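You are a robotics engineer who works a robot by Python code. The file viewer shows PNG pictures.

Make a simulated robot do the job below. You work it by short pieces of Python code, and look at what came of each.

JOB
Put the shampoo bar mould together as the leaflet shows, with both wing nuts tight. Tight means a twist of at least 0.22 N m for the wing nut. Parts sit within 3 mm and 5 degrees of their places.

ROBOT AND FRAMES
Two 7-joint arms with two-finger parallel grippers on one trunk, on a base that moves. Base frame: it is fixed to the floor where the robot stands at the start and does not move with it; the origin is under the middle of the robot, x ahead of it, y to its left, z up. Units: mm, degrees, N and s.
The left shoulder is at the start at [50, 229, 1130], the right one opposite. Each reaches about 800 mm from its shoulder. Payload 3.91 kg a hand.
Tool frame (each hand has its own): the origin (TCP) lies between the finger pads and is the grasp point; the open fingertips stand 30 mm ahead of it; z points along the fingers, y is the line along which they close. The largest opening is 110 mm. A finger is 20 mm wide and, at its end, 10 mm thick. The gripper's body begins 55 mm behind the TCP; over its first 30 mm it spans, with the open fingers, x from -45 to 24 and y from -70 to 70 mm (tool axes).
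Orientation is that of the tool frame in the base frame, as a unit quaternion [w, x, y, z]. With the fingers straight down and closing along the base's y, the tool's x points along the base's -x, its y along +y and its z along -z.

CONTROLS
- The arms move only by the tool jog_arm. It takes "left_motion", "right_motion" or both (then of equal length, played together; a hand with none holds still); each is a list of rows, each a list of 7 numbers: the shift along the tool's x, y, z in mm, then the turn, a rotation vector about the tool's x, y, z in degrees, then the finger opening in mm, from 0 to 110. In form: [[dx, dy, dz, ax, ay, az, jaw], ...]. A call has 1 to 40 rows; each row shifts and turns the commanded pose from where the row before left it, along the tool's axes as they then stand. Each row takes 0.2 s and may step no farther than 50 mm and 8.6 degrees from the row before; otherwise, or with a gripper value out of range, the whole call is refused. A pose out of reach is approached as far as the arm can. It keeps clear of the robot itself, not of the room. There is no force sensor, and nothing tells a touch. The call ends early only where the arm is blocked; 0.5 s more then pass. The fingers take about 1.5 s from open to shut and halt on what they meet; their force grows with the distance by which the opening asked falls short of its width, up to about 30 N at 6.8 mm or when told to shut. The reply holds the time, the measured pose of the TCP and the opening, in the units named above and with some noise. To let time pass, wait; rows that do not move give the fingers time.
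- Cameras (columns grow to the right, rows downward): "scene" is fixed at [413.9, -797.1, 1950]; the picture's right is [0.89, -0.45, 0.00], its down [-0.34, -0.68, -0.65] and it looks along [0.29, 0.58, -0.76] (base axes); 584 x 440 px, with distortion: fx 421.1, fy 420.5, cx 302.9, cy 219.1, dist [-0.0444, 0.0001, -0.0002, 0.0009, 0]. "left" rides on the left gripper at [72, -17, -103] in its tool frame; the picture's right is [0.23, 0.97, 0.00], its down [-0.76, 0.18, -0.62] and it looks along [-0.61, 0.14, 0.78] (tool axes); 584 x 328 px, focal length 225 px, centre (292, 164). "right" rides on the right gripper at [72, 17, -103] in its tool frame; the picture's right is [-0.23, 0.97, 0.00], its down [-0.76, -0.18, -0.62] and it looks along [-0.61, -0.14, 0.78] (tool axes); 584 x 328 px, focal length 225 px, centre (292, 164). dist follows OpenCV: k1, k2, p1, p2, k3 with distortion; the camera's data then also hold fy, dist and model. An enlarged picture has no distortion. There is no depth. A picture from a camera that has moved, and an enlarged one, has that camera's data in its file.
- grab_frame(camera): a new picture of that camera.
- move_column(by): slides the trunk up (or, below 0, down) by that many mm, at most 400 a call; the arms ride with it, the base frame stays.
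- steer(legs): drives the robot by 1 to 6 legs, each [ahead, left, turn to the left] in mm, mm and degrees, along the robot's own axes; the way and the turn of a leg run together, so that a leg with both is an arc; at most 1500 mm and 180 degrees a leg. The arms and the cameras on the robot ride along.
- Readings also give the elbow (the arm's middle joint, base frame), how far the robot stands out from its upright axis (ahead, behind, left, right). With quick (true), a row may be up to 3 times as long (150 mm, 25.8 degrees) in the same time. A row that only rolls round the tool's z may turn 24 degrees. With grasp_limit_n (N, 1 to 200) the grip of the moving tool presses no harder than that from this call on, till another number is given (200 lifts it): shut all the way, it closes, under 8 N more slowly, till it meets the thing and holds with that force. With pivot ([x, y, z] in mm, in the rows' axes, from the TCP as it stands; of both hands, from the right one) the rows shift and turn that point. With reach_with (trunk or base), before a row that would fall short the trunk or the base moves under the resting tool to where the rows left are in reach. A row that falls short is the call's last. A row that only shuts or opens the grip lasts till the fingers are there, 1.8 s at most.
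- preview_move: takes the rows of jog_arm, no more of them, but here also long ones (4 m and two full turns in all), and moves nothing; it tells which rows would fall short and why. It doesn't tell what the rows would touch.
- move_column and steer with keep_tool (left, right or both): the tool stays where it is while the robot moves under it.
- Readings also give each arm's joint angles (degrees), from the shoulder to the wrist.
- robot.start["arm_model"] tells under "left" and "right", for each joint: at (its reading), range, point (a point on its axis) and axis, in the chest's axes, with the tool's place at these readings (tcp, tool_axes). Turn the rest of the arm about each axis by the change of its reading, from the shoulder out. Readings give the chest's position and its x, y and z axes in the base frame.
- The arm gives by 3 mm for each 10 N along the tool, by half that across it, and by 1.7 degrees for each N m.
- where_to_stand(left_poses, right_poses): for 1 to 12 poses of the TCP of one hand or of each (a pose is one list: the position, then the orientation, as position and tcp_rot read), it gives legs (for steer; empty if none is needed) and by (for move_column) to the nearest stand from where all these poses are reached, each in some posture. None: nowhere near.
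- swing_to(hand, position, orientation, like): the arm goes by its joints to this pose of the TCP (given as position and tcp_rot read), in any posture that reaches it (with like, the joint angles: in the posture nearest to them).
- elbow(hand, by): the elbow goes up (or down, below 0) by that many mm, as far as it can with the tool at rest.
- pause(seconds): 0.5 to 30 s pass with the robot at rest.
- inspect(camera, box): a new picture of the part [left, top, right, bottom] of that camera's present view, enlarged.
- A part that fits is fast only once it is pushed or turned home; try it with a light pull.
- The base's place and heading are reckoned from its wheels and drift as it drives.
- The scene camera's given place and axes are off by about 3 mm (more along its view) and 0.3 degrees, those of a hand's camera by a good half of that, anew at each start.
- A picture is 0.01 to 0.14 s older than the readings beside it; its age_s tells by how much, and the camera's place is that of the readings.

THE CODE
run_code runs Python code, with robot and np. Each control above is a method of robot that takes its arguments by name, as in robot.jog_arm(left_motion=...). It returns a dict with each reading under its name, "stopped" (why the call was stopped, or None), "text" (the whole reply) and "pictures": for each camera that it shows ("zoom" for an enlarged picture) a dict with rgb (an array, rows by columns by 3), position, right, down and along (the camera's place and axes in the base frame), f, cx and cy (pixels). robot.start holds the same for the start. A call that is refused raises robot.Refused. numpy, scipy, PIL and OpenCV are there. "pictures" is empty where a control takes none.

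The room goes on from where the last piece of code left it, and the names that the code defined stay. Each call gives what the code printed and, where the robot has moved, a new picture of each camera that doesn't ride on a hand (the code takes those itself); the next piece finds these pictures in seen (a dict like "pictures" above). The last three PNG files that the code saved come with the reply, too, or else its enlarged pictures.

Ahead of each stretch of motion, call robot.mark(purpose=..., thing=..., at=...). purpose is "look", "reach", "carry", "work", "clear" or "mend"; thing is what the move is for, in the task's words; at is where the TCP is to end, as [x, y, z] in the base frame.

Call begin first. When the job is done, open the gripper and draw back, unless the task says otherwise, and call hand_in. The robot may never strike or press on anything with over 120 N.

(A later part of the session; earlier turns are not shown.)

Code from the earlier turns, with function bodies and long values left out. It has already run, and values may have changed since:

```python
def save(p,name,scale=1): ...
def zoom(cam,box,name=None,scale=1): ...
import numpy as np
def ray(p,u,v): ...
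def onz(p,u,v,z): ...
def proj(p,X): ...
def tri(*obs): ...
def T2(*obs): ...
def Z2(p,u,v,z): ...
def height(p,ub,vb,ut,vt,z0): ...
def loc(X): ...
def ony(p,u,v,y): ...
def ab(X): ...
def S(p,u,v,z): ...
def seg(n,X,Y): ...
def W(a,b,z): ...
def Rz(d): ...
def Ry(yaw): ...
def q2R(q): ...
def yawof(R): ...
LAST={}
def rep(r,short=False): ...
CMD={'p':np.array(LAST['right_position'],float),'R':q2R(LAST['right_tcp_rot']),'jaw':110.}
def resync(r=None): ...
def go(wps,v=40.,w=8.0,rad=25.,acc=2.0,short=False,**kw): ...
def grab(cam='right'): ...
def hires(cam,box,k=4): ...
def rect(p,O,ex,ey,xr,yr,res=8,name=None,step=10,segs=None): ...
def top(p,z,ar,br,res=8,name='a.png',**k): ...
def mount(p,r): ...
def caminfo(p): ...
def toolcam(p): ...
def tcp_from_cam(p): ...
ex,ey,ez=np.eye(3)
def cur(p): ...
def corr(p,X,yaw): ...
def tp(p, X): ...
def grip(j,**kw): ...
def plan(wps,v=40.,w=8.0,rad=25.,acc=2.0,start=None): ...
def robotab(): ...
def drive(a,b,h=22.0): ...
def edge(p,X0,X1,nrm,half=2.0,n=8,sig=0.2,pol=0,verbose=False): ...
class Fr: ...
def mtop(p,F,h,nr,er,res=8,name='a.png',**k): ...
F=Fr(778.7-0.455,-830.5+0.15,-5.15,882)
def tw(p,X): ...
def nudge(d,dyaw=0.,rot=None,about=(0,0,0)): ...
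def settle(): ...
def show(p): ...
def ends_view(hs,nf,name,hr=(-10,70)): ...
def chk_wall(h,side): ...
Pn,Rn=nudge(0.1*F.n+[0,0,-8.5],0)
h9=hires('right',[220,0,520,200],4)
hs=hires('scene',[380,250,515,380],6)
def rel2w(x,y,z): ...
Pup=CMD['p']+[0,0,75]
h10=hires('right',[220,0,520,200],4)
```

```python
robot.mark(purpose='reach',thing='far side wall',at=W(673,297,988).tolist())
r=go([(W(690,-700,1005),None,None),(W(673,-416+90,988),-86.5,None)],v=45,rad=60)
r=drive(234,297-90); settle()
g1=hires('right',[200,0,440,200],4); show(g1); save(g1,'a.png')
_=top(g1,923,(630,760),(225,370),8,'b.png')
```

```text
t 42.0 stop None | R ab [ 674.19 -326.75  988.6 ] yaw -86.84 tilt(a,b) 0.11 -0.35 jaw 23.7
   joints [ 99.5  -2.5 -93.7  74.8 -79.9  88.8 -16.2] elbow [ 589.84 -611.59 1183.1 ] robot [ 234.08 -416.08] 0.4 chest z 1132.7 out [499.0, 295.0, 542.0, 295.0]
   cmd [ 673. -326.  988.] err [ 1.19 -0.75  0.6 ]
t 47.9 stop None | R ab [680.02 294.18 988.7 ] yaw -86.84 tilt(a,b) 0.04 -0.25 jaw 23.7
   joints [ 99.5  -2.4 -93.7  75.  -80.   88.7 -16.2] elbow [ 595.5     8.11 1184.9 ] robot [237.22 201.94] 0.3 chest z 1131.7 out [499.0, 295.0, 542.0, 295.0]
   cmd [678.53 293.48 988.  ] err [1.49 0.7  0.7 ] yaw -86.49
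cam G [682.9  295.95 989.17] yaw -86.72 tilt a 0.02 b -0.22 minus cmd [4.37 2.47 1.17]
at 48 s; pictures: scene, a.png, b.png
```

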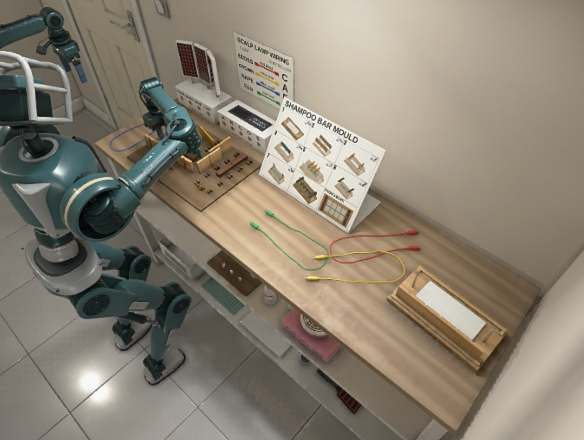

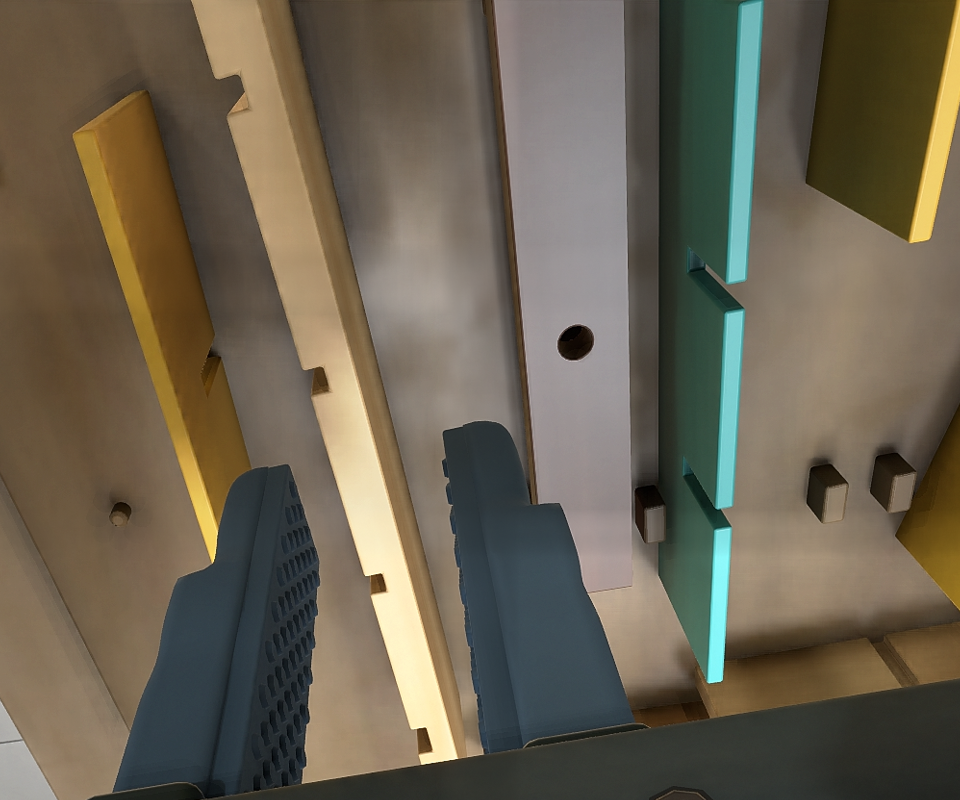

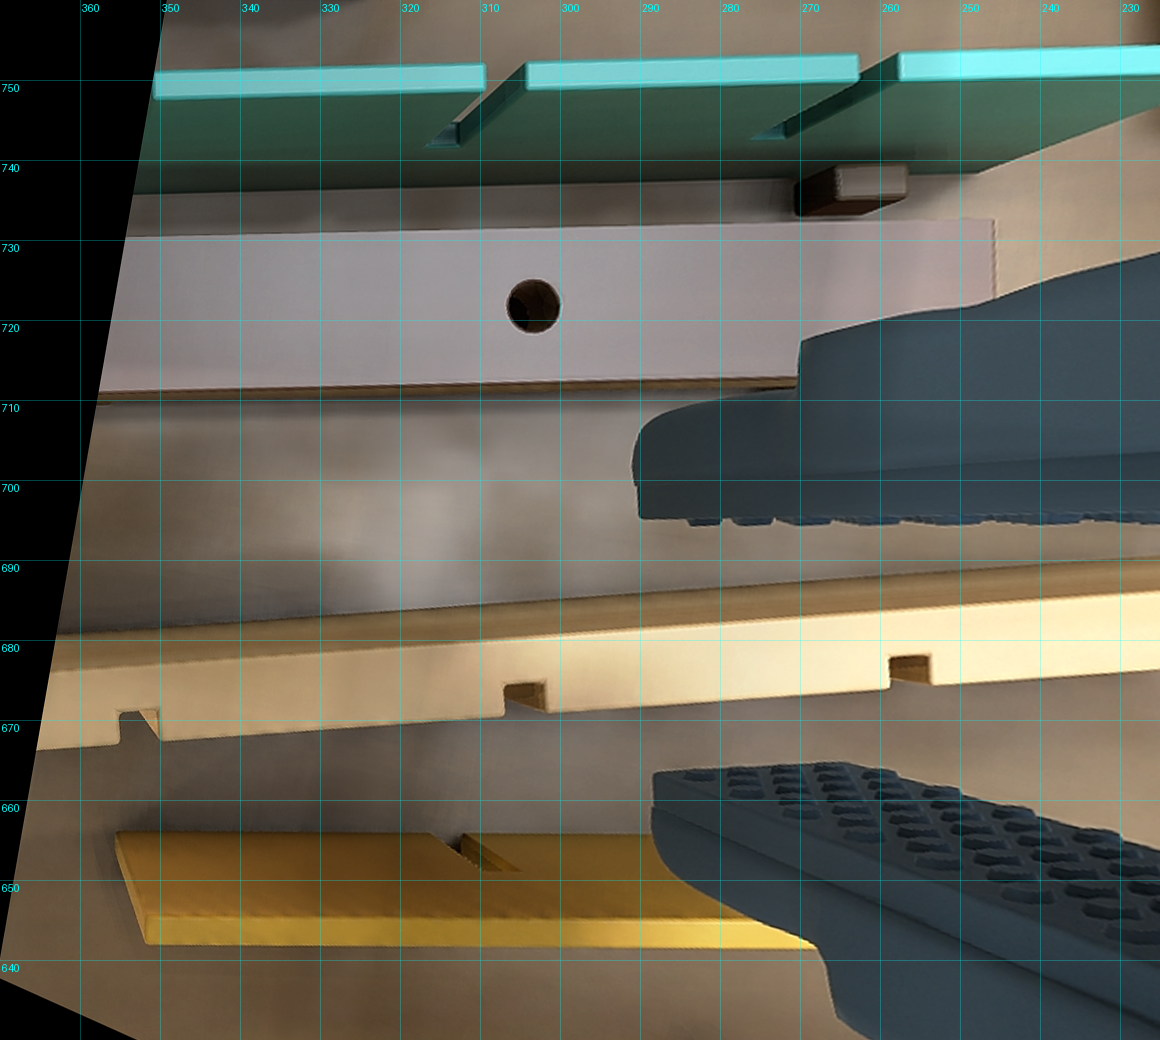

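```python
def pick(p,X,yaw,thing,jaw=22,above=42,v=(25,20)):
    Pg,Rg=corr(p,X,yaw)
    robot.mark(purpose='reach',thing=thing,at=Pg.tolist())
    return go([(Pg+[0,0,above],Rg,jaw),(Pg,None,jaw)],v=list(v),rad=12,short=True)
r=pick(g1,W(675.8,304.5,920),-85.8,'far side wall',24)
g2=hires('right',[220,0,400,200],4); show(g2)
_=rect(toolcam(g2),np.array([0,0,-3.]),ey,ex,(-35,35),(-25,70),10,'b.png',step=5)
```

```text
t 49.9 stop None | R ab [673.4  303.43 919.4 ] yaw -85.85 tilt(a,b) 0.07 -0.09 jaw 23.7
   cmd [671.43 302.03 918.83] err [1.97 1.4  0.57]
cam G [676.73 303.89 918.13] yaw -85.80 tilt a 0.09 b -0.27 minus cmd [ 5.3   1.86 -0.7 ]
at 50 s; pictures: scene, b.png
```

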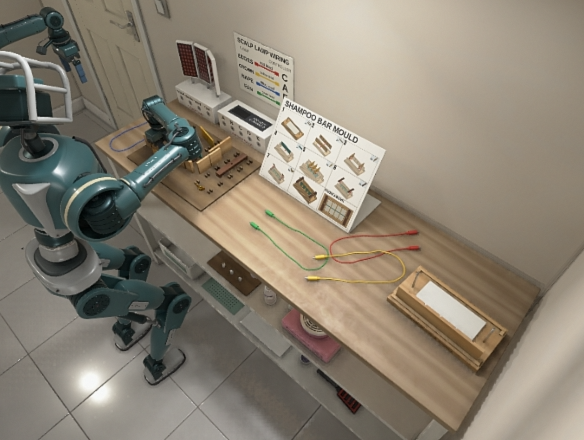

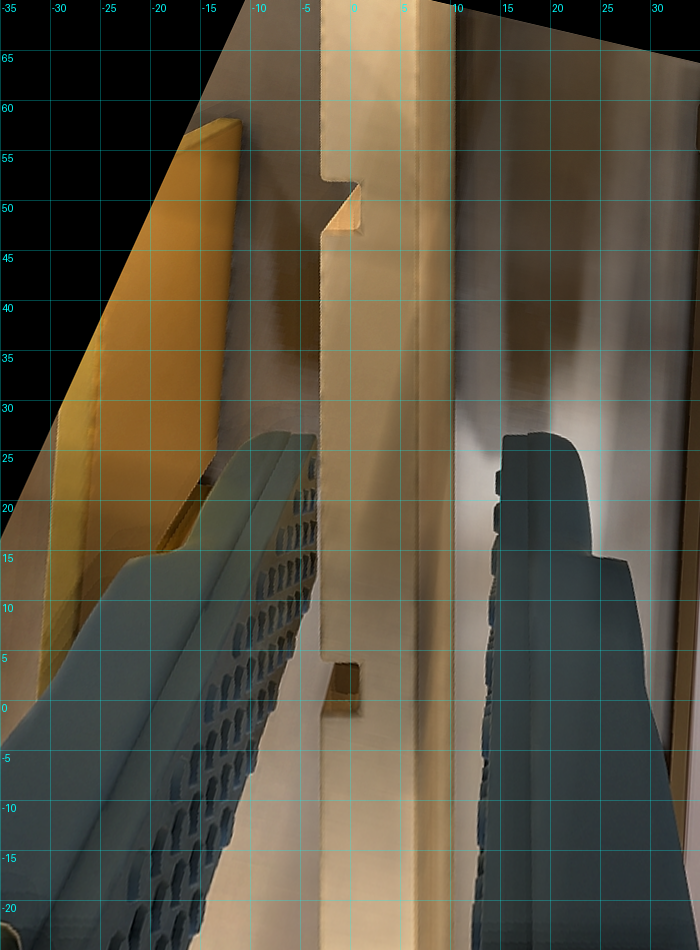

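```python
r=grip(0)
robot.mark(purpose='carry',thing='far side wall',at=W(834,-835,934).tolist())
r=go([(CMD['p']+[0,0,20],None,None),(CMD['p']+[0,0,112],None,None)],v=[12,30],short=True)
assert r['right_opening']>7
g3=hires('right',[220,0,400,200],4)
_=rect(toolcam(g3),np.array([0,0,-3.]),ey,ex,(-35,35),(-25,70),10,'b.png',step=5)
r=drive(234,-430)
assert r['right_opening']>7 and not r['stopped']
r=go([(W(800,-700,1032),-95.0,None),(W(833,-830,1030),-95.0,None),(W(833,-832,985),-95.0,None)],v=[42,35,20],rad=30); settle()
g4=hires('right',[100,0,420,200],4); show(g4); save(g4,'a.png',0.9)
```

```text
t 50.7 stop None | R ab [673.37 303.34 919.4 ] yaw -85.85 tilt(a,b) 0.07 -0.09 jaw 9.6
t 52.4 stop None | R ab [ 673.45  305.14 1030.8 ] yaw -85.76 tilt(a,b) 0.07 -0.09 jaw 9.6
   cmd [ 671.43  302.03 1030.83] err [ 2.02  3.11 -0.03]
t 58.2 stop None | R ab [ 669.5  -319.68 1031.5 ] yaw -85.60 tilt(a,b) 0.14 -0.18 jaw 9.6
   joints [103.1  -4.1 -90.2  72.9 -77.3  92.9 -16.9] elbow [ 585.62 -609.24 1204.1 ] robot [ 235.16 -424.61] 0.1 chest z 1133.0 out [493.0, 295.0, 542.0, 295.0]
   cmd [ 667.74 -320.51 1030.83] err [1.76 0.84 0.67] yaw -85.37
t 62.0 stop None | R ab [ 834.56 -830.5   988.2 ] yaw -95.07 tilt(a,b) 0.12 -0.20 jaw 9.6
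   joints [ 96.1  41.  -93.8  45.9 -87.1  93.1 -79.8] elbow [ 530.16 -835.65 1161.8 ] robot [ 235.14 -424.39] 0.1 chest z 1134.1 out [655.0, 295.0, 542.0, 477.0]
   cmd [ 833. -832.  985.] err [1.56 1.5  3.2 ]
cam G [ 835.5  -830.31  987.68] yaw -95.15 tilt a 0.05 b -0.25 minus cmd [2.5  1.69 2.68]
at 63 s; pictures: scene, b.png, a.png
```

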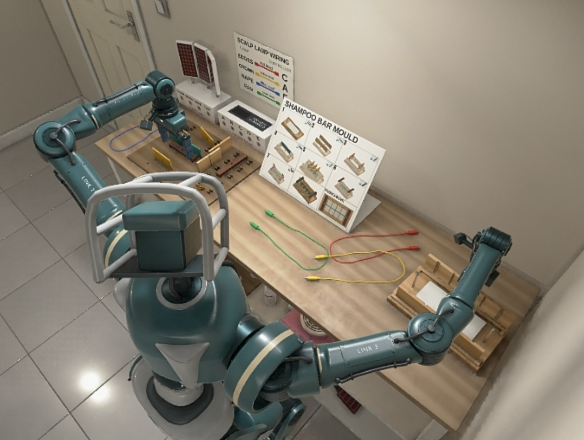

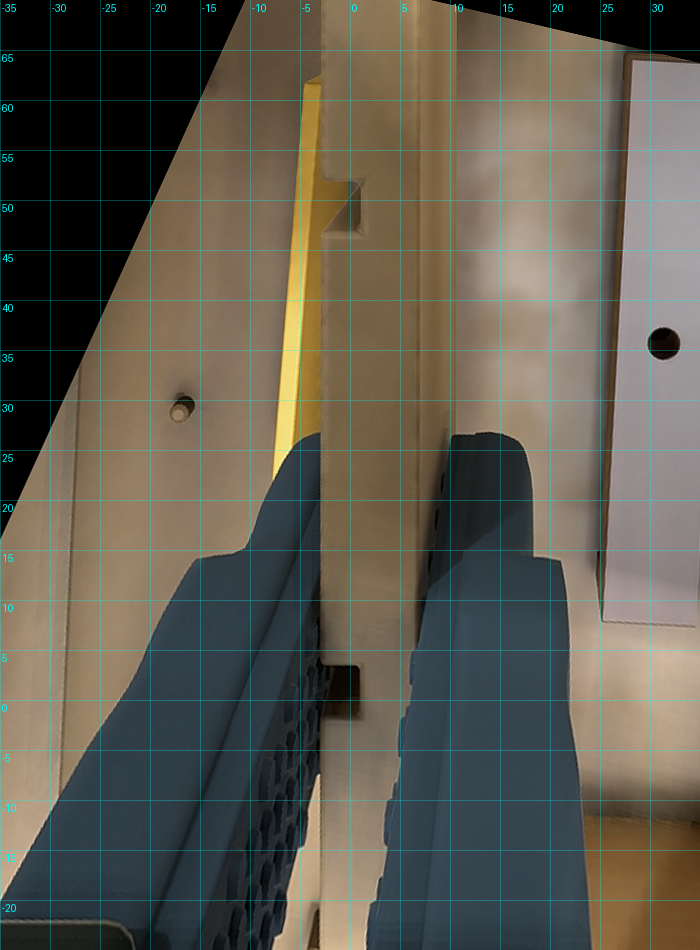

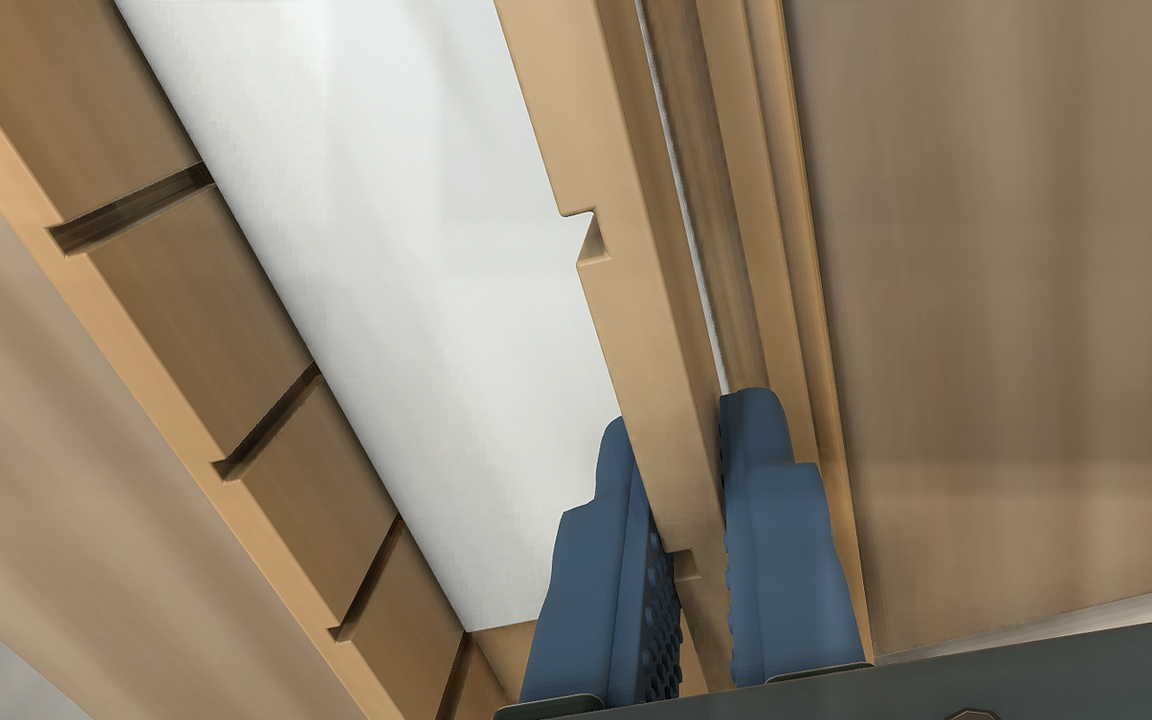

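```python
F=Fr(778.2,-830.3,-5.15,883)
_=mtop(g4,F,5,(-70,90),(-125,80),5.5,'a.png')
t=toolcam(g4)
print('top front',edge(t,(8,-2.9,-3),(44,-2.9,-3),ey,1,n=10),edge(t,(54,-2.9,-3),(70,-2.9,-3),ey,1,n=5))
print('bot back',edge(t,(5,7.0,52),(66,7.0,52),ey,1,n=10))
_=rect(t,np.array([0,0,-3.]),ey,ex,(-15,15),(-20,72),12,'b.png',step=5)
```

```text
top front [-0.05 -0.05  0.02] [0. 0. 0.]
bot back [0.   0.14 0.01]
at 63 s; pictures: a.png, b.png
```

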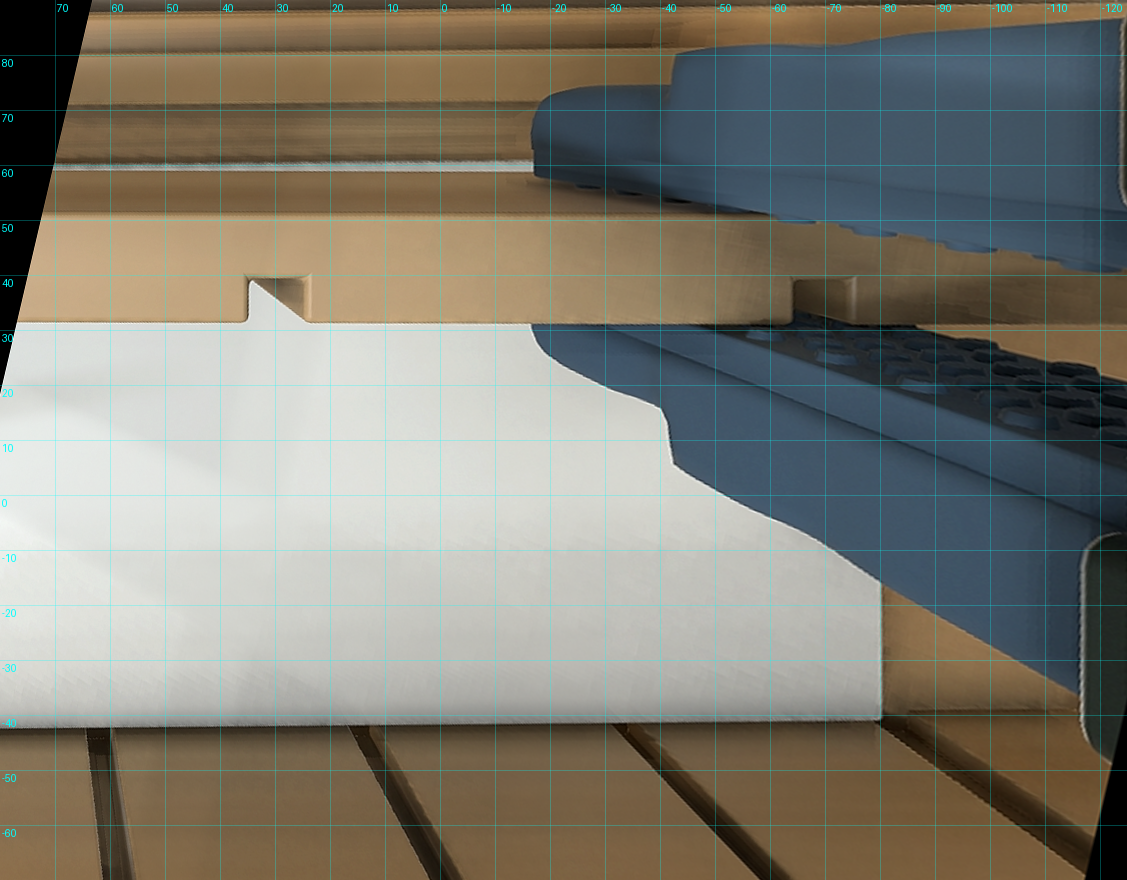

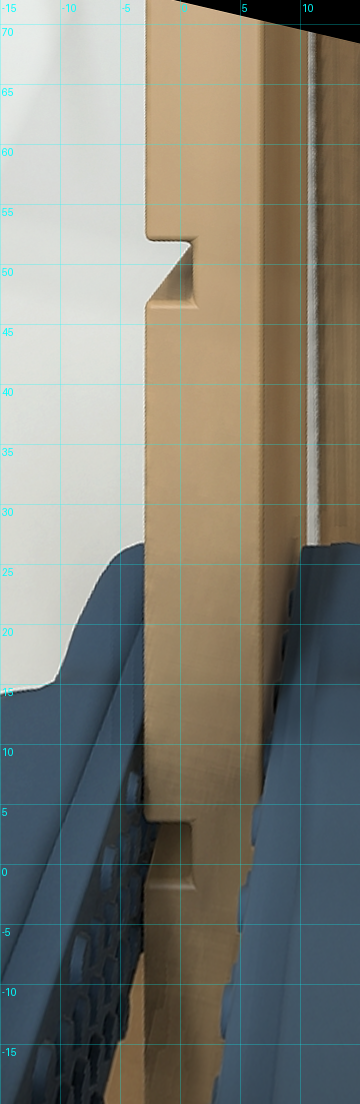

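```python
from scipy.optimize import least_squares
def fitF(p,F0,E,half=(3,1.0),fixz=None,verbose=True):
    """E: list of (X0,X1,normal,pol) in mould coordinates"""
    F=Fr(F0.a,F0.b,F0.yaw,F0.z)
    for hf in half:
        obs=[]
        for X0,X1,nr,pol in E:
            nv=nr[0]*F.n+nr[1]*F.e+np.array([0,0,nr[2]])
            o=edge(p,F(*X0),F(*X1),nv,half=hf,pol=pol,n=6)
            for X,d in ((X0,o[0]),(X1,o[1])):
                Y=F(*X)+d*nv; dd=Y-p['position']; obs.append((dd/np.linalg.norm(dd),X0,X1,np.linalg.norm(np.array(X1)-X0),o[2]))
        def res(x):
            G=Fr(x[0],x[1],x[2],x[3]); out=[]
            for d,X0,X1,L,rms in obs:
                u=G(*X1)-G(*X0); m=np.cross(u,d); m/=np.linalg.norm(m); out.append((G(*X0)-p['position'])@m)
            return np.array(out)
        wts=np.array([min(1,(o[3]/20)**.5)/(1+(o[4]/0.15)**2) for o in obs])
        z0=F0.z if fixz is None else fixz; wz=0.02 if fixz is None else 5
        s=least_squares(lambda x:np.r_[wts*res(x),wz*(x[3]-z0),0.05*(x[2]-F0.yaw),0.002*(x[0]-F0.a),0.002*(x[1]-F0.b)],[F.a,F.b,F.yaw,F.z],loss='soft_l1',f_scale=0.15)
        F=Fr(*s.x)
    if verbose: print(F,'res',res(s.x).round(2),'rms',np.array([o[4] for o in obs[::2]]))
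    return F
def shiftF(F,dn,de,dyaw=0): X=ab(F(dn,de,0)); return Fr(X[0],X[1],F.yaw+dyaw,F.z)
F=shiftF(F,9.3,14.2,0.35)
E=[((-51.5,-85,5),(-51.5,60,5),(1,0,0),1),((51.5,-25,5),(51.5,50,5),(1,0,0),-1),((-48,-94.5,5),(-28,-94.5,5),(0,1,0),1)]
F=fitF(g4,F,E,half=(1.2,0.8))
def wallpose(p,F,c=(1.6,2.15,51.1),L=135,sl=0.0025):
    c=np.array(c);d=np.array([L,L*sl,0]); m,l,r_=[F.loc(tw(p,X)) for X in (c,c+d,c-d)]
    print('bottom centre',m,'ends',l,r_); return m,np.degrees(np.arctan2(r_[0]-l[0],2*L))
m,dy=wallpose(g4,F); print('yaw err',dy)
hs=hires('scene',[380,250,515,380],6); ends_view(hs,m[0]-5,'b.png',(-5,115))
_=mtop(g4,F,55,(-70,-40),(-110,70),6.5,'a.png',step=5)
```

```text
Fr(788.26,-817.71,-4.647,881.60) res [ 0.03 -0.02 -0.04  0.04 -0.01  0.01] rms [0.01 0.03 0.01]
bottom centre [48.02 -8.05 54.98] ends [ 49.56 126.94  54.41] [  46.49 -143.04   55.54]
yaw err -0.6511760031242232
at 63 s; pictures: b.png, a.png
```

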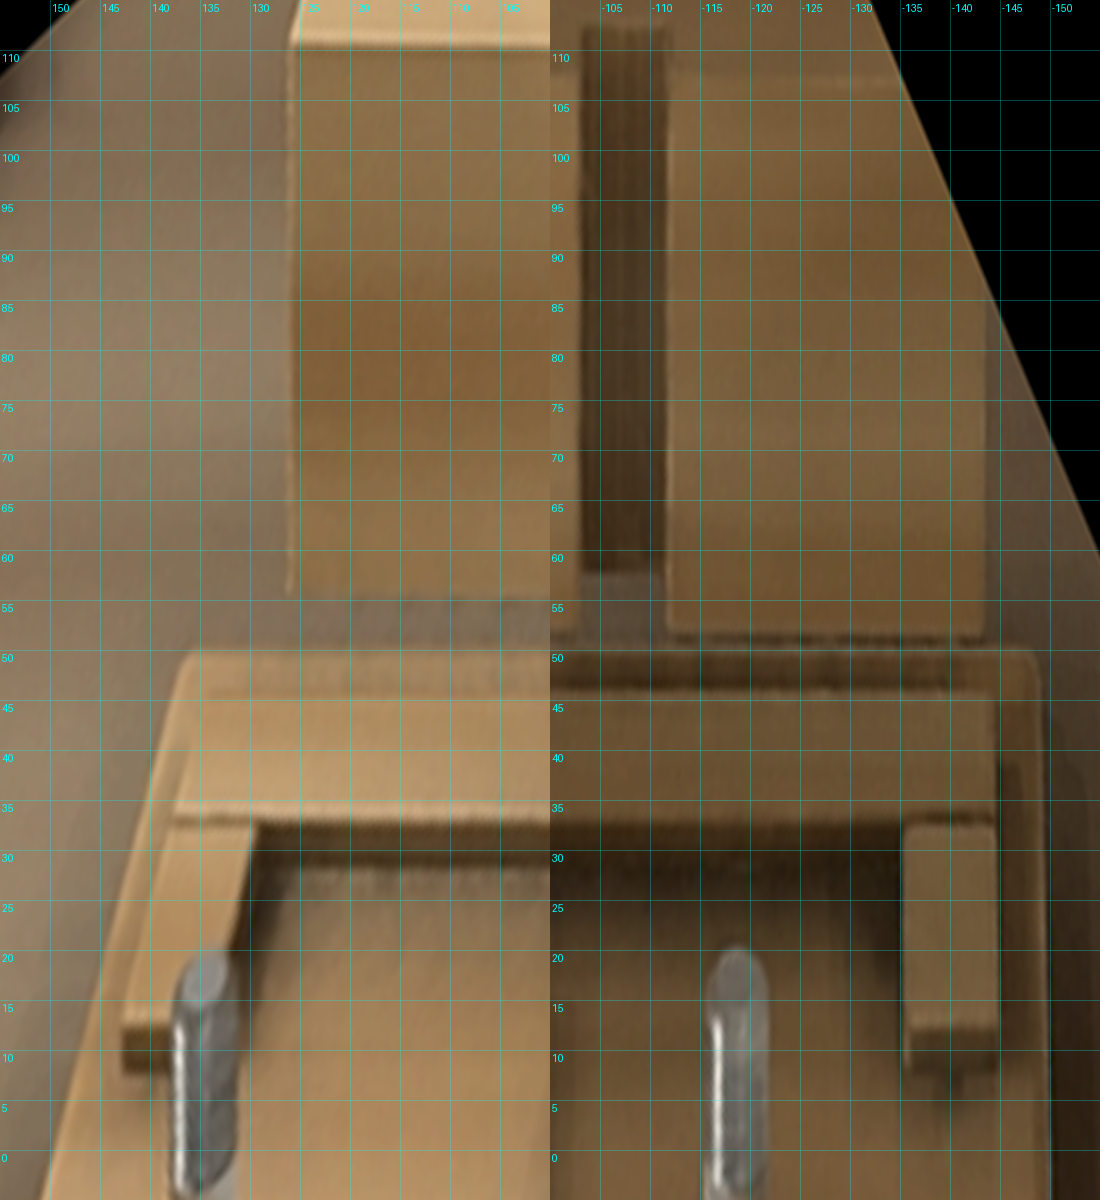

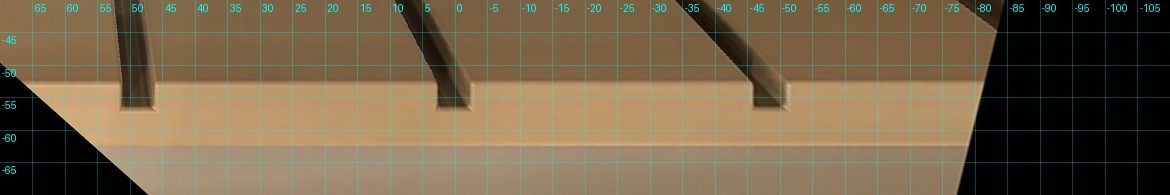

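```python
F.z=883.
Pn,Rn=nudge((57-m[0])*F.n+8.5*F.e+np.array([0,0,-(53.6-9.0)]),0.65,about=(0,0,51))
robot.mark(purpose='carry',thing='far side wall',at=(Pn-[0,0,9]).tolist())
r=go([(Pn+[0,0,15],Rn,None),(Pn,None,None)],v=[15,10]); settle()
g5=hires('right',[100,0,420,200],4); show(g5)
_=mtop(g5,F,5,(-70,90),(-60,80),7,'a.png')
hs=hires('scene',[380,250,515,380],6); ends_view(hs,52,'b.png')
```

```text
t 64.0 stop None | R ab [ 842.58 -823.72  943.1 ] yaw -94.75 tilt(a,b) 0.12 -0.20 jaw 9.6
   joints [ 91.4  38.7 -93.9  43.1 -87.3  88.6 -80.8] elbow [ 543.06 -827.49 1139.4 ] robot [ 235.14 -424.39] 0.1 chest z 1134.1 out [663.0, 295.0, 542.0, 467.0]
   cmd [ 842.64 -824.26  940.4 ] err [-0.05  0.54  2.7 ]
cam G [ 844.56 -824.4   944.59] yaw -94.70 tilt a 0.11 b -0.26 minus cmd [ 1.92 -0.14  4.19]
at 64 s; pictures: scene, a.png, b.png
```

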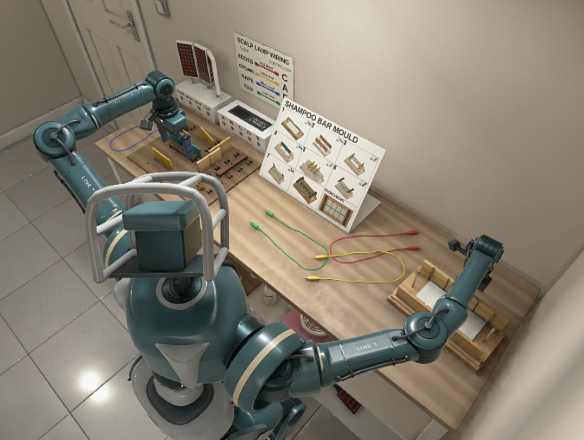

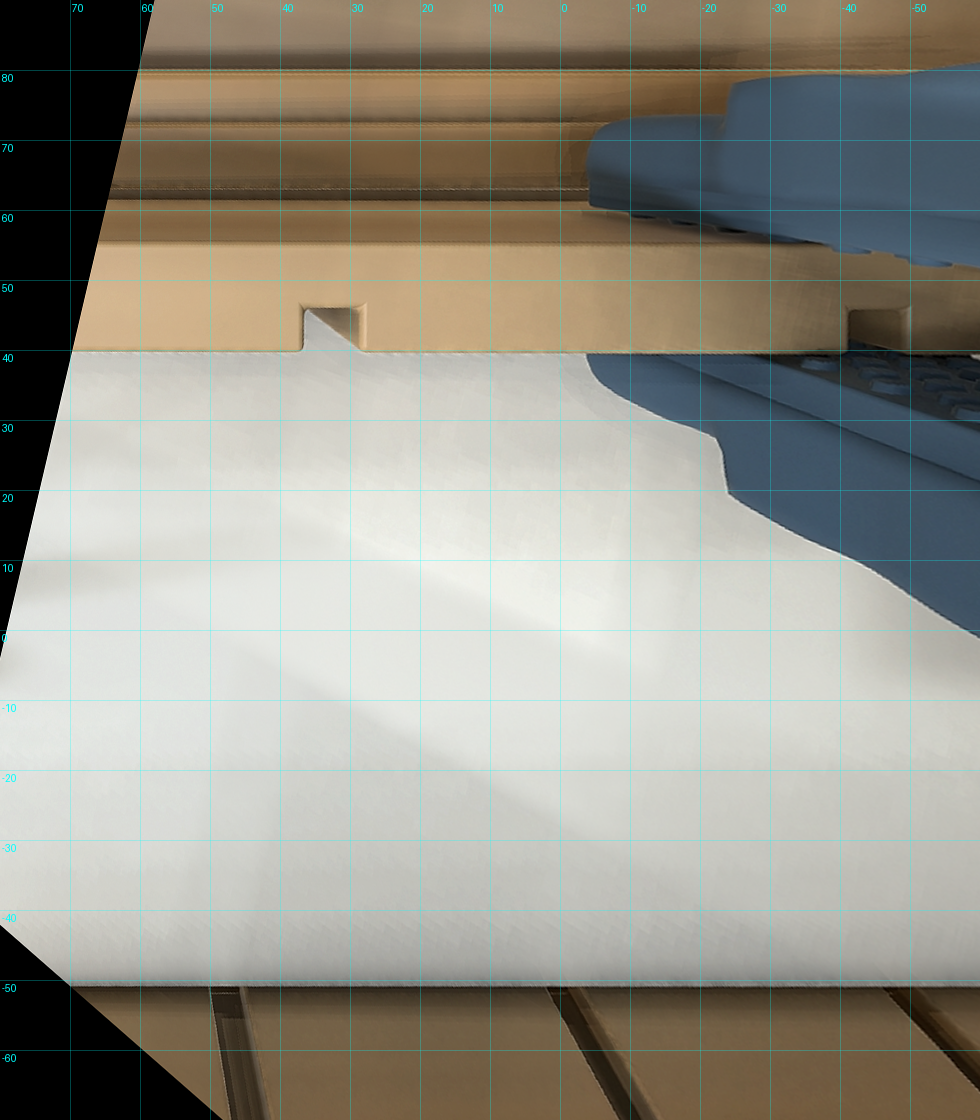

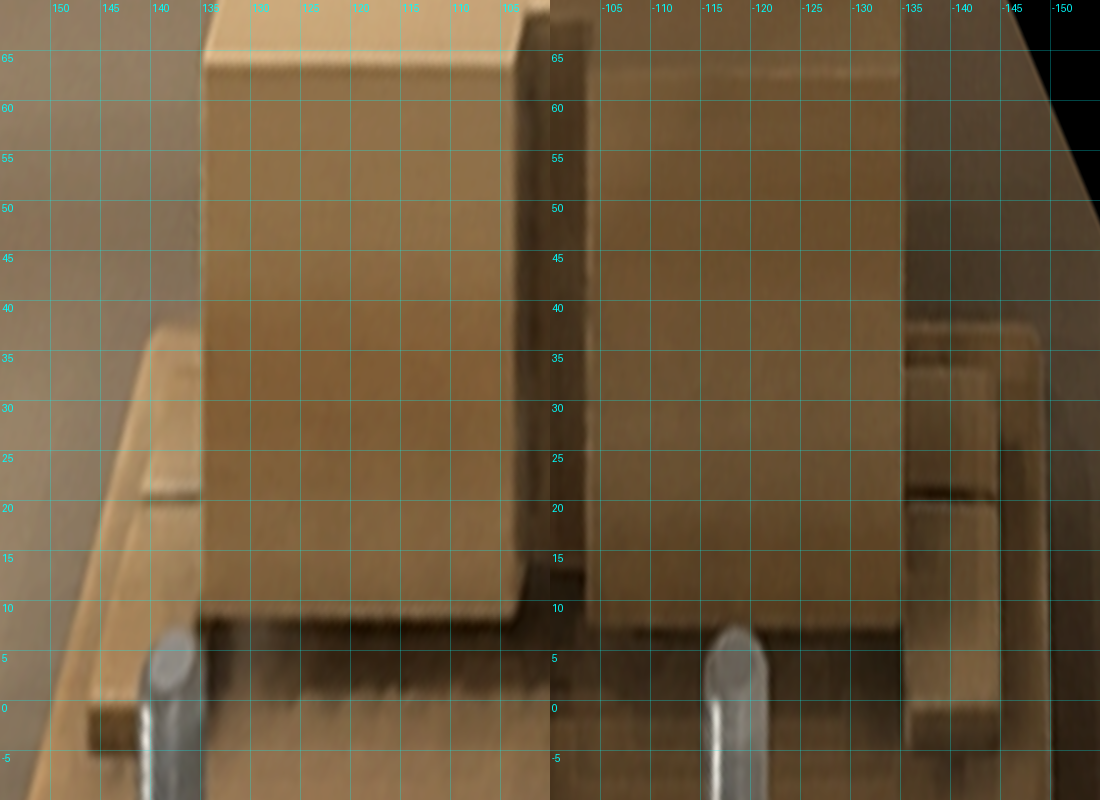

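```python
def far_chk(h):
    c=F.loc(tw(h,(1.6,2.15,51.1)))
    ri=edge(h,F(63,2,5),F(63,58,5),F.n,half=1.0,pol=1,sig=0.15); ro=edge(h,F(72.4,2,5),F(72.4,58,5),F.n,half=1.5,pol=1); pn=edge(h,F(-51,-50,5),F(-51,60,5),F.n,half=1.5,pol=1)
    print('rail in',ri,'out',ro,'plate near',pn)
    m,dy=wallpose(h,F); print('rail-centre',63+ri[:2].mean()-m[0],'via outer',72.4-9.4+ro[:2].mean()-m[0],'yaw err',dy, 'mould slope',-np.degrees((ro[1]-ro[0])/56),-np.degrees((pn[1]-pn[0])/110))
far_chk(g5)
```

```text
rail in [-0.18 -0.15  0.01] out [0.85 0.88 0.01] plate near [0.05 0.11 0.01]
bottom centre [56.63 -1.43 10.48] ends [ 57.09 133.57   9.88] [  56.17 -136.43   11.08]
rail-centre 6.205853284695472 via outer 7.23585328469548 yaw err -0.19573418950152233 mould slope -0.02728370453003983 -0.03174831072586385
at 64 s; pictures: none, as the robot has not moved
```

```python
Pn,Rn=nudge(0.8*F.n+0.3*F.e+[0,0,-2.3],0.17,about=(0,0,51))
r=go([(Pn,Rn,None)],v=3,short=True); settle()
g6=hires('right',[100,0,420,200],4); show(g6); far_chk(g6)
_=mtop(g6,F,5,(45,85),(-10,70),14,'a.png',step=5)
hs=hires('scene',[380,250,515,380],6); ends_view(hs,52,'b.png')
```

```text
t 65.5 stop None | R ab [ 843.9  -823.39  940.7 ] yaw -94.18 tilt(a,b) 0.24 -0.39 jaw 9.6
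   cmd [ 843.46 -824.02  938.1 ] err [0.45 0.63 2.6 ]
cam G [ 846.99 -822.31  939.94] yaw -94.07 tilt a 0.11 b -0.22 minus cmd [3.53 1.71 1.84]
rail in [0.96 0.96 0.  ] out [ 0.02 -0.24  0.02] plate near [-0.11  0.04  0.61]
bottom centre [58.86  0.88  5.84] ends [ 57.84 135.87   5.33] [  59.89 -134.12    6.34]
rail-centre 5.096938144412846 via outer 4.026938144412853 yaw err 0.4356576461783534 mould slope 0.2572463569975128 -0.08095819235095243
at 66 s; pictures: scene, a.png, b.png
```

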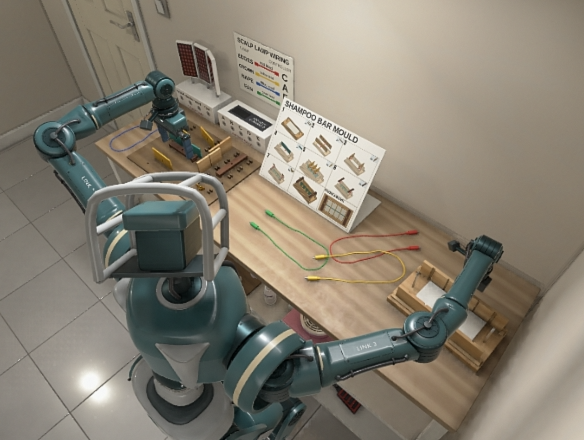

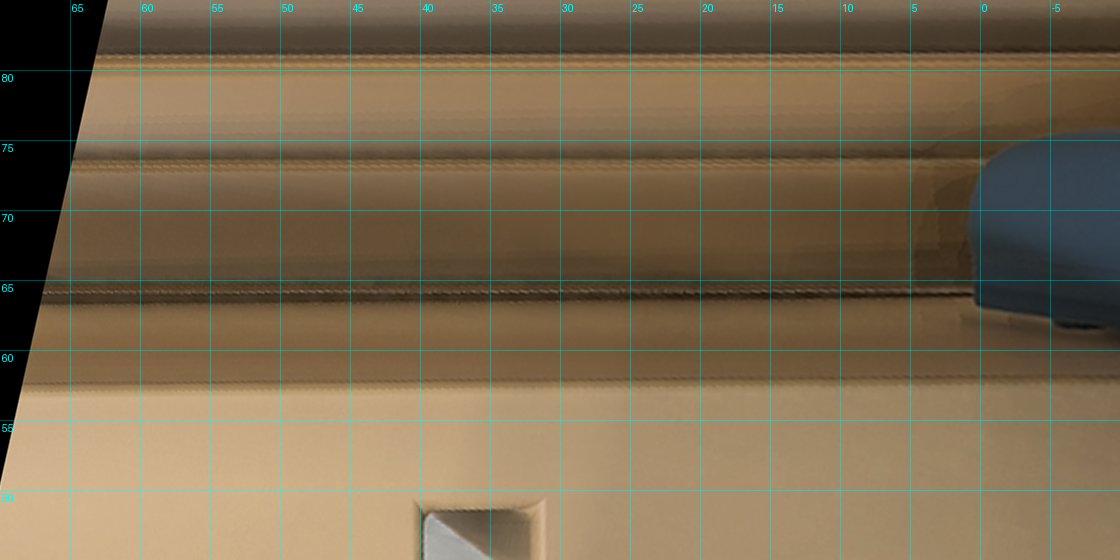

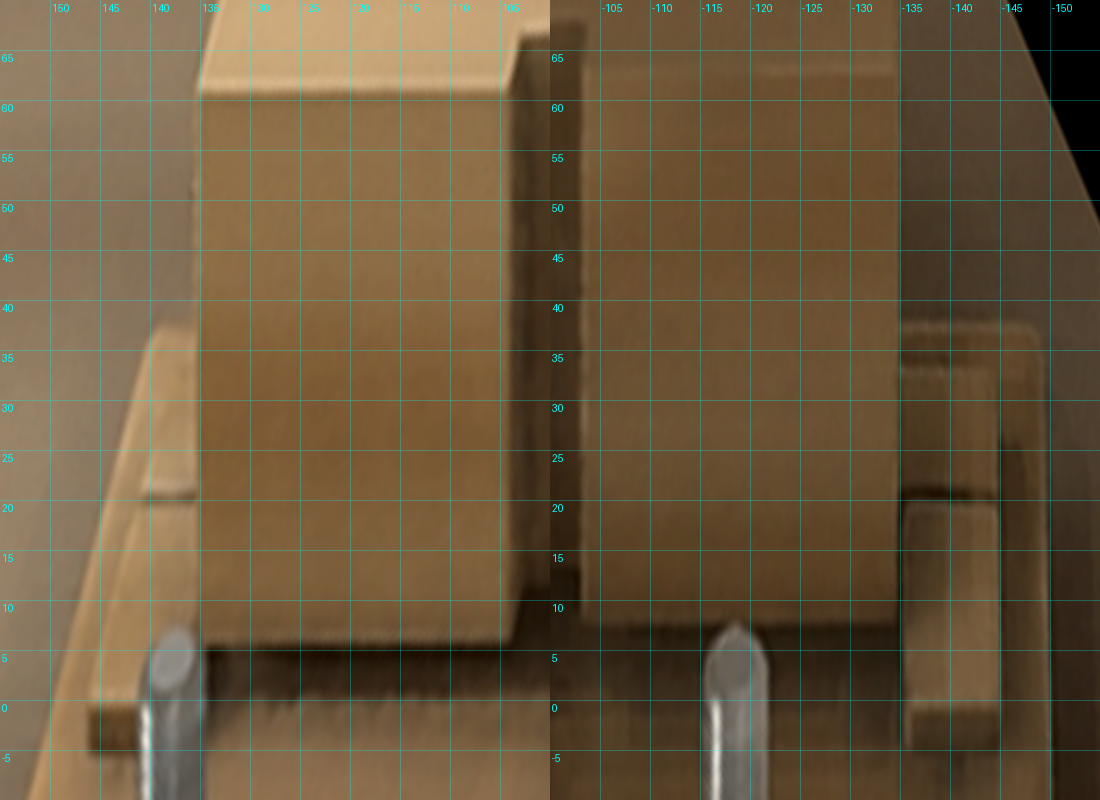

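```python
def far_chk(h):
    F2=F
    ro=edge(h,F(80.5,2,5),F(80.5,58,5),F.n,half=2.0,pol=-1); pn=edge(h,F(-51,-50,5),F(-51,60,5),F.n,half=3,pol=1)
    ri=edge(h,F(80.5+ro[0]-17.1,2,5),F(80.5+ro[1]-17.1,58,5),F.n,half=0.7,pol=1,sig=0.12)
    print('board out',ro,'rail in',ri,'plate near',pn)
    m,dy=wallpose(h,F); print('rail-centre',80.5+ro[:2].mean()-17.1+ri[:2].mean()-m[0],'yaw err',dy, 'mould slope',-np.degrees((ro[1]-ro[0])/56),-np.degrees((pn[1]-pn[0])/110))
far_chk(g5); far_chk(g6)
Pn,Rn=nudge(-0.3*F.n-0.3*F.e,-0.3,about=(0,0,51))
r=go([(Pn,Rn,None)],v=3,short=True); settle()
g7=hires('right',[100,0,420,200],4); show(g7); far_chk(g7)
_=mtop(g7,F,5,(45,85),(-10,70),14,'a.png',step=5)
hs=hires('scene',[380,250,515,380],6); ends_view(hs,52,'b.png')
```

```text
board out [-0.37 -0.34  0.01] rail in [-0.2  -0.19  0.02] plate near [0.05 0.12 0.02]
bottom centre [56.63 -1.43 10.48] ends [ 57.09 133.57   9.88] [  56.17 -136.43   11.08]
rail-centre 6.220853284695465 yaw err -0.19573418950152233 mould slope -0.027283704530039147 -0.033732580146230345
board out [0.69 0.58 0.01] rail in [0.02 0.03 0.01] plate near [2.89 2.67 0.01]
bottom centre [58.86  0.88  5.84] ends [ 57.84 135.87   5.33] [  59.89 -134.12    6.34]
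rail-centre 5.196938144412847 yaw err 0.4356576461783534 mould slope 0.10523714604443693 0.1190561652219886
t 66.7 stop None | R ab [ 844.   -823.43  941.2 ] yaw -94.59 tilt(a,b) 0.12 -0.19 jaw 9.6
   cmd [ 843.13 -824.3   938.1 ] err [0.86 0.87 3.1 ]
cam G [ 845.97 -823.34  940.97] yaw -94.68 tilt a 0.11 b -0.25 minus cmd [2.84 0.96 2.87]
board out [-0.24 -0.24  0.  ] rail in [-0.1  -0.03  0.01] plate near [1.08 1.08 0.  ]
bottom centre [57.95 -0.25  6.87] ends [ 58.37 134.74   6.31] [  57.52 -135.24    7.44]
rail-centre 5.149895770099796 yaw err -0.17894865554553924 mould slope 8.519342896777277e-17 1.1565653387140061e-16
at 67 s; pictures: scene, a.png, b.png
```

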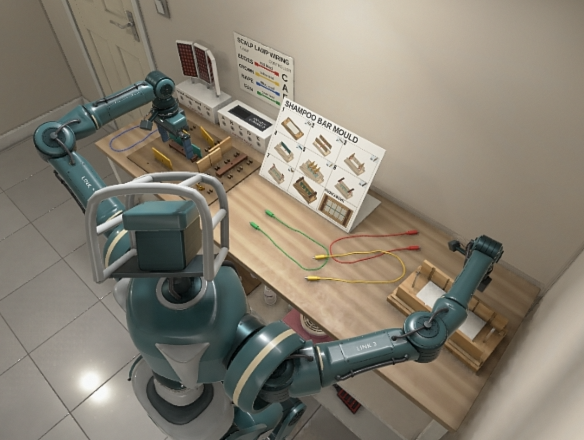

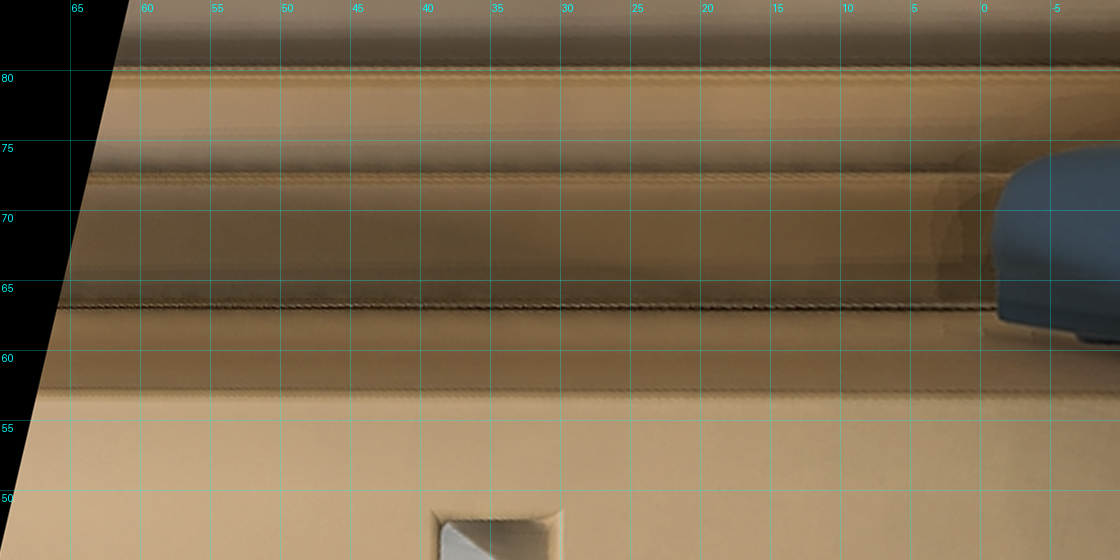

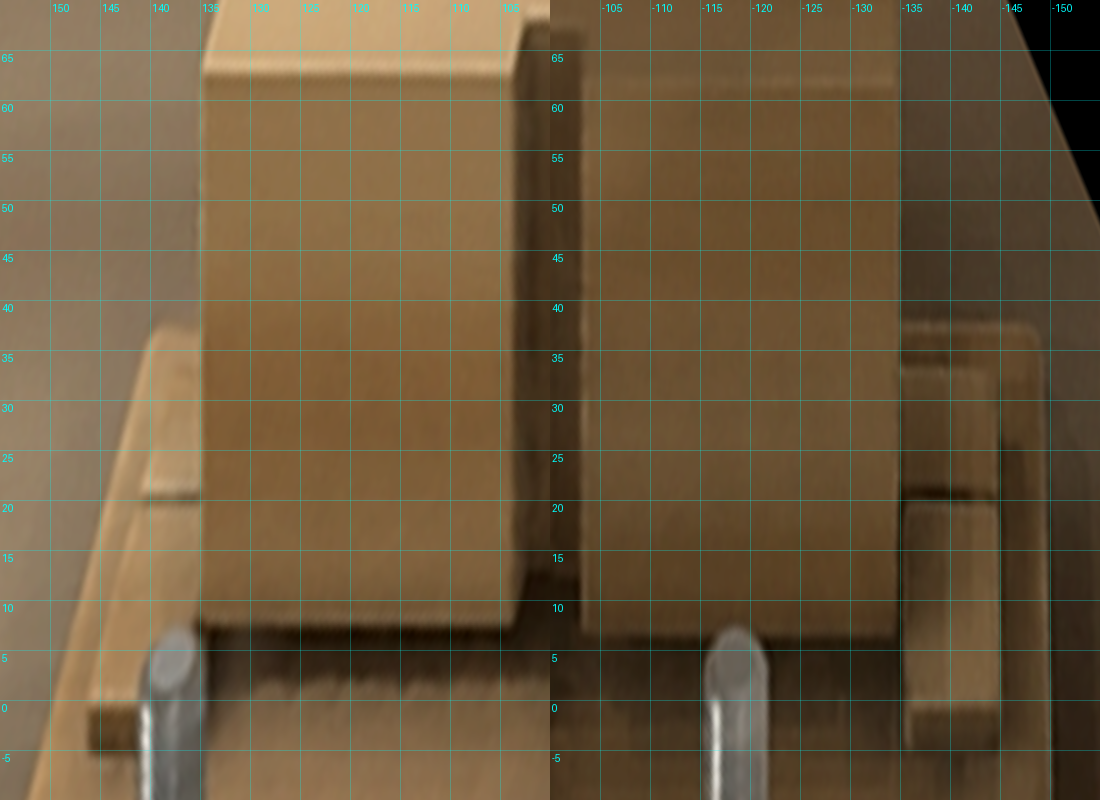

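```python
Pn,Rn=nudge(-0.4*F.n+[0,0,-0.5],0)
P2=Pn+[0,0,-8]
robot.mark(purpose='carry',thing='far side wall',at=P2.tolist())
r=go([(Pn,Rn,None),(P2,None,None)],v=[0.6,2.5],rad=0.1,short=True); settle()
g8=hires('right',[100,0,420,200],4); show(g8); far_chk(g8)
hs=hires('scene',[380,250,515,380],6); ends_view(hs,52,'b.png')
```

```text
t 68.7 stop None | R ab [ 842.45 -823.77  932.5 ] yaw -94.59 tilt(a,b) 0.44 -0.27 jaw 9.6
   cmd [ 842.74 -824.26  929.6 ] err [-0.28  0.49  2.9 ]
cam G [ 845.85 -822.66  934.27] yaw -94.57 tilt a 0.30 b -0.23 minus cmd [3.12 1.61 4.67]
board out [0.08 0.03 0.01] rail in [-0.13 -0.54  0.14] plate near [1.66 1.52 0.01]
bottom centre [57.94  0.45  0.17] ends [ 58.08 135.44  -0.3 ] [  57.79 -134.54    0.64]
rail-centre 5.18282357737386 yaw err -0.06190526301578785 mould slope 0.058465081135798354 0.07540223797392658
at 69 s; pictures: scene, b.png
```

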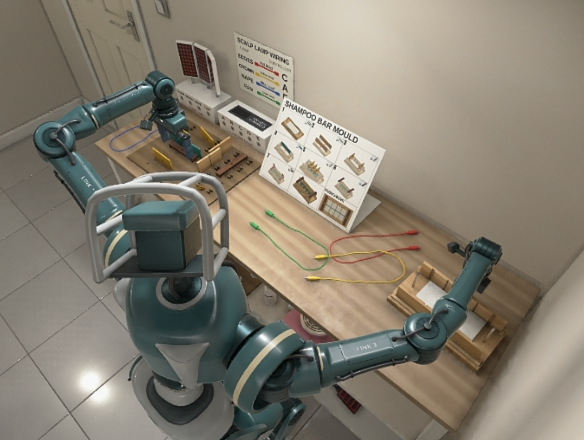

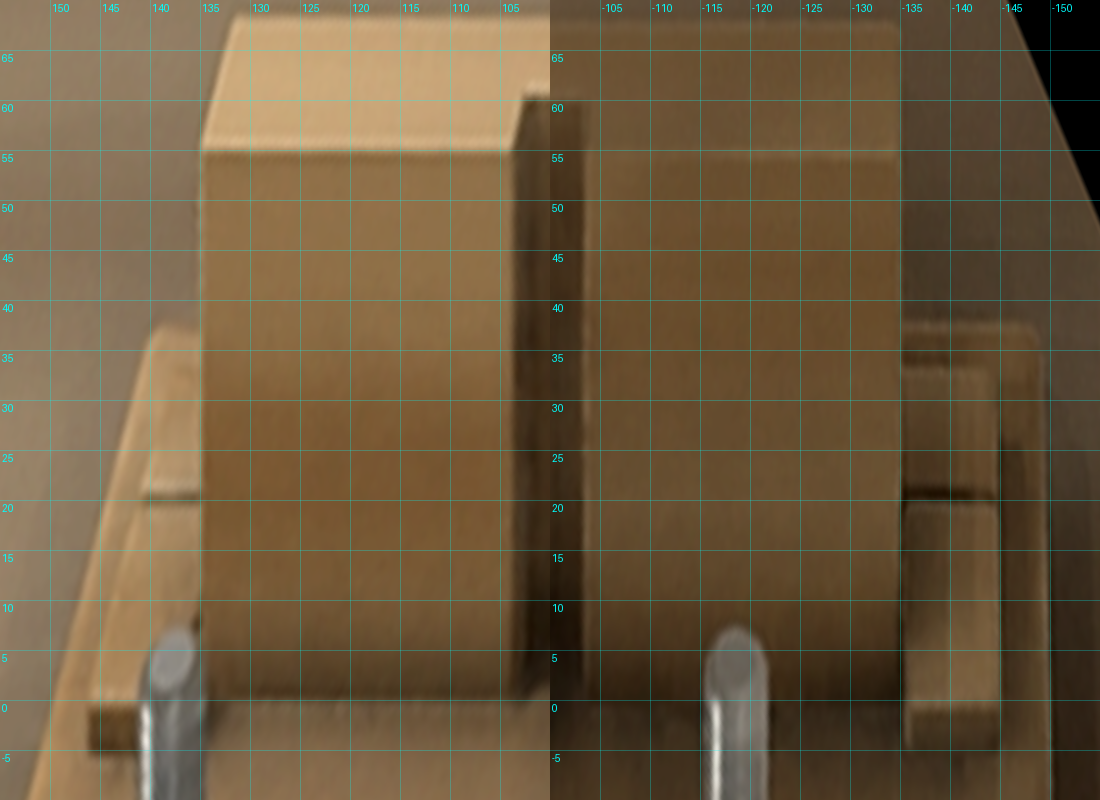

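```python
robot.mark(purpose='clear',thing='far side wall',at=(CMD['p']+[0,0,78]).tolist())
r=grip(24)
r=go([(CMD['p']+[0,0,78],None,None)],v=25,short=True)
p=grab(); save(p,'a.png',2); pW1=p
print(proj(p,[W(1080,-1015,z) for z in (862,950,1050)])*2)
g9=hires('right',[100,0,420,200],4); show(g9)
_=mtop(g9,F,55,(-70,75),(-110,70),6.5,'b.png')
```

```text
t 70.0 stop None | R ab [ 844.22 -823.41  932.1 ] yaw -94.59 tilt(a,b) 0.22 -0.13 jaw 23.7
t 71.7 stop None | R ab [ 842.97 -824.09 1009.9 ] yaw -94.59 tilt(a,b) 0.44 -0.27 jaw 23.7
   cmd [ 842.74 -824.26 1007.6 ] err [0.24 0.17 2.3 ]
[[ 991.86  309.72]
 [1107.77  406.07]
 [1356.    612.43]]
cam G [ 845.02 -822.43 1010.74] yaw -94.51 tilt a 0.26 b -0.28 minus cmd [2.29 1.83 3.14]
at 72 s; pictures: scene, a.png, b.png
```

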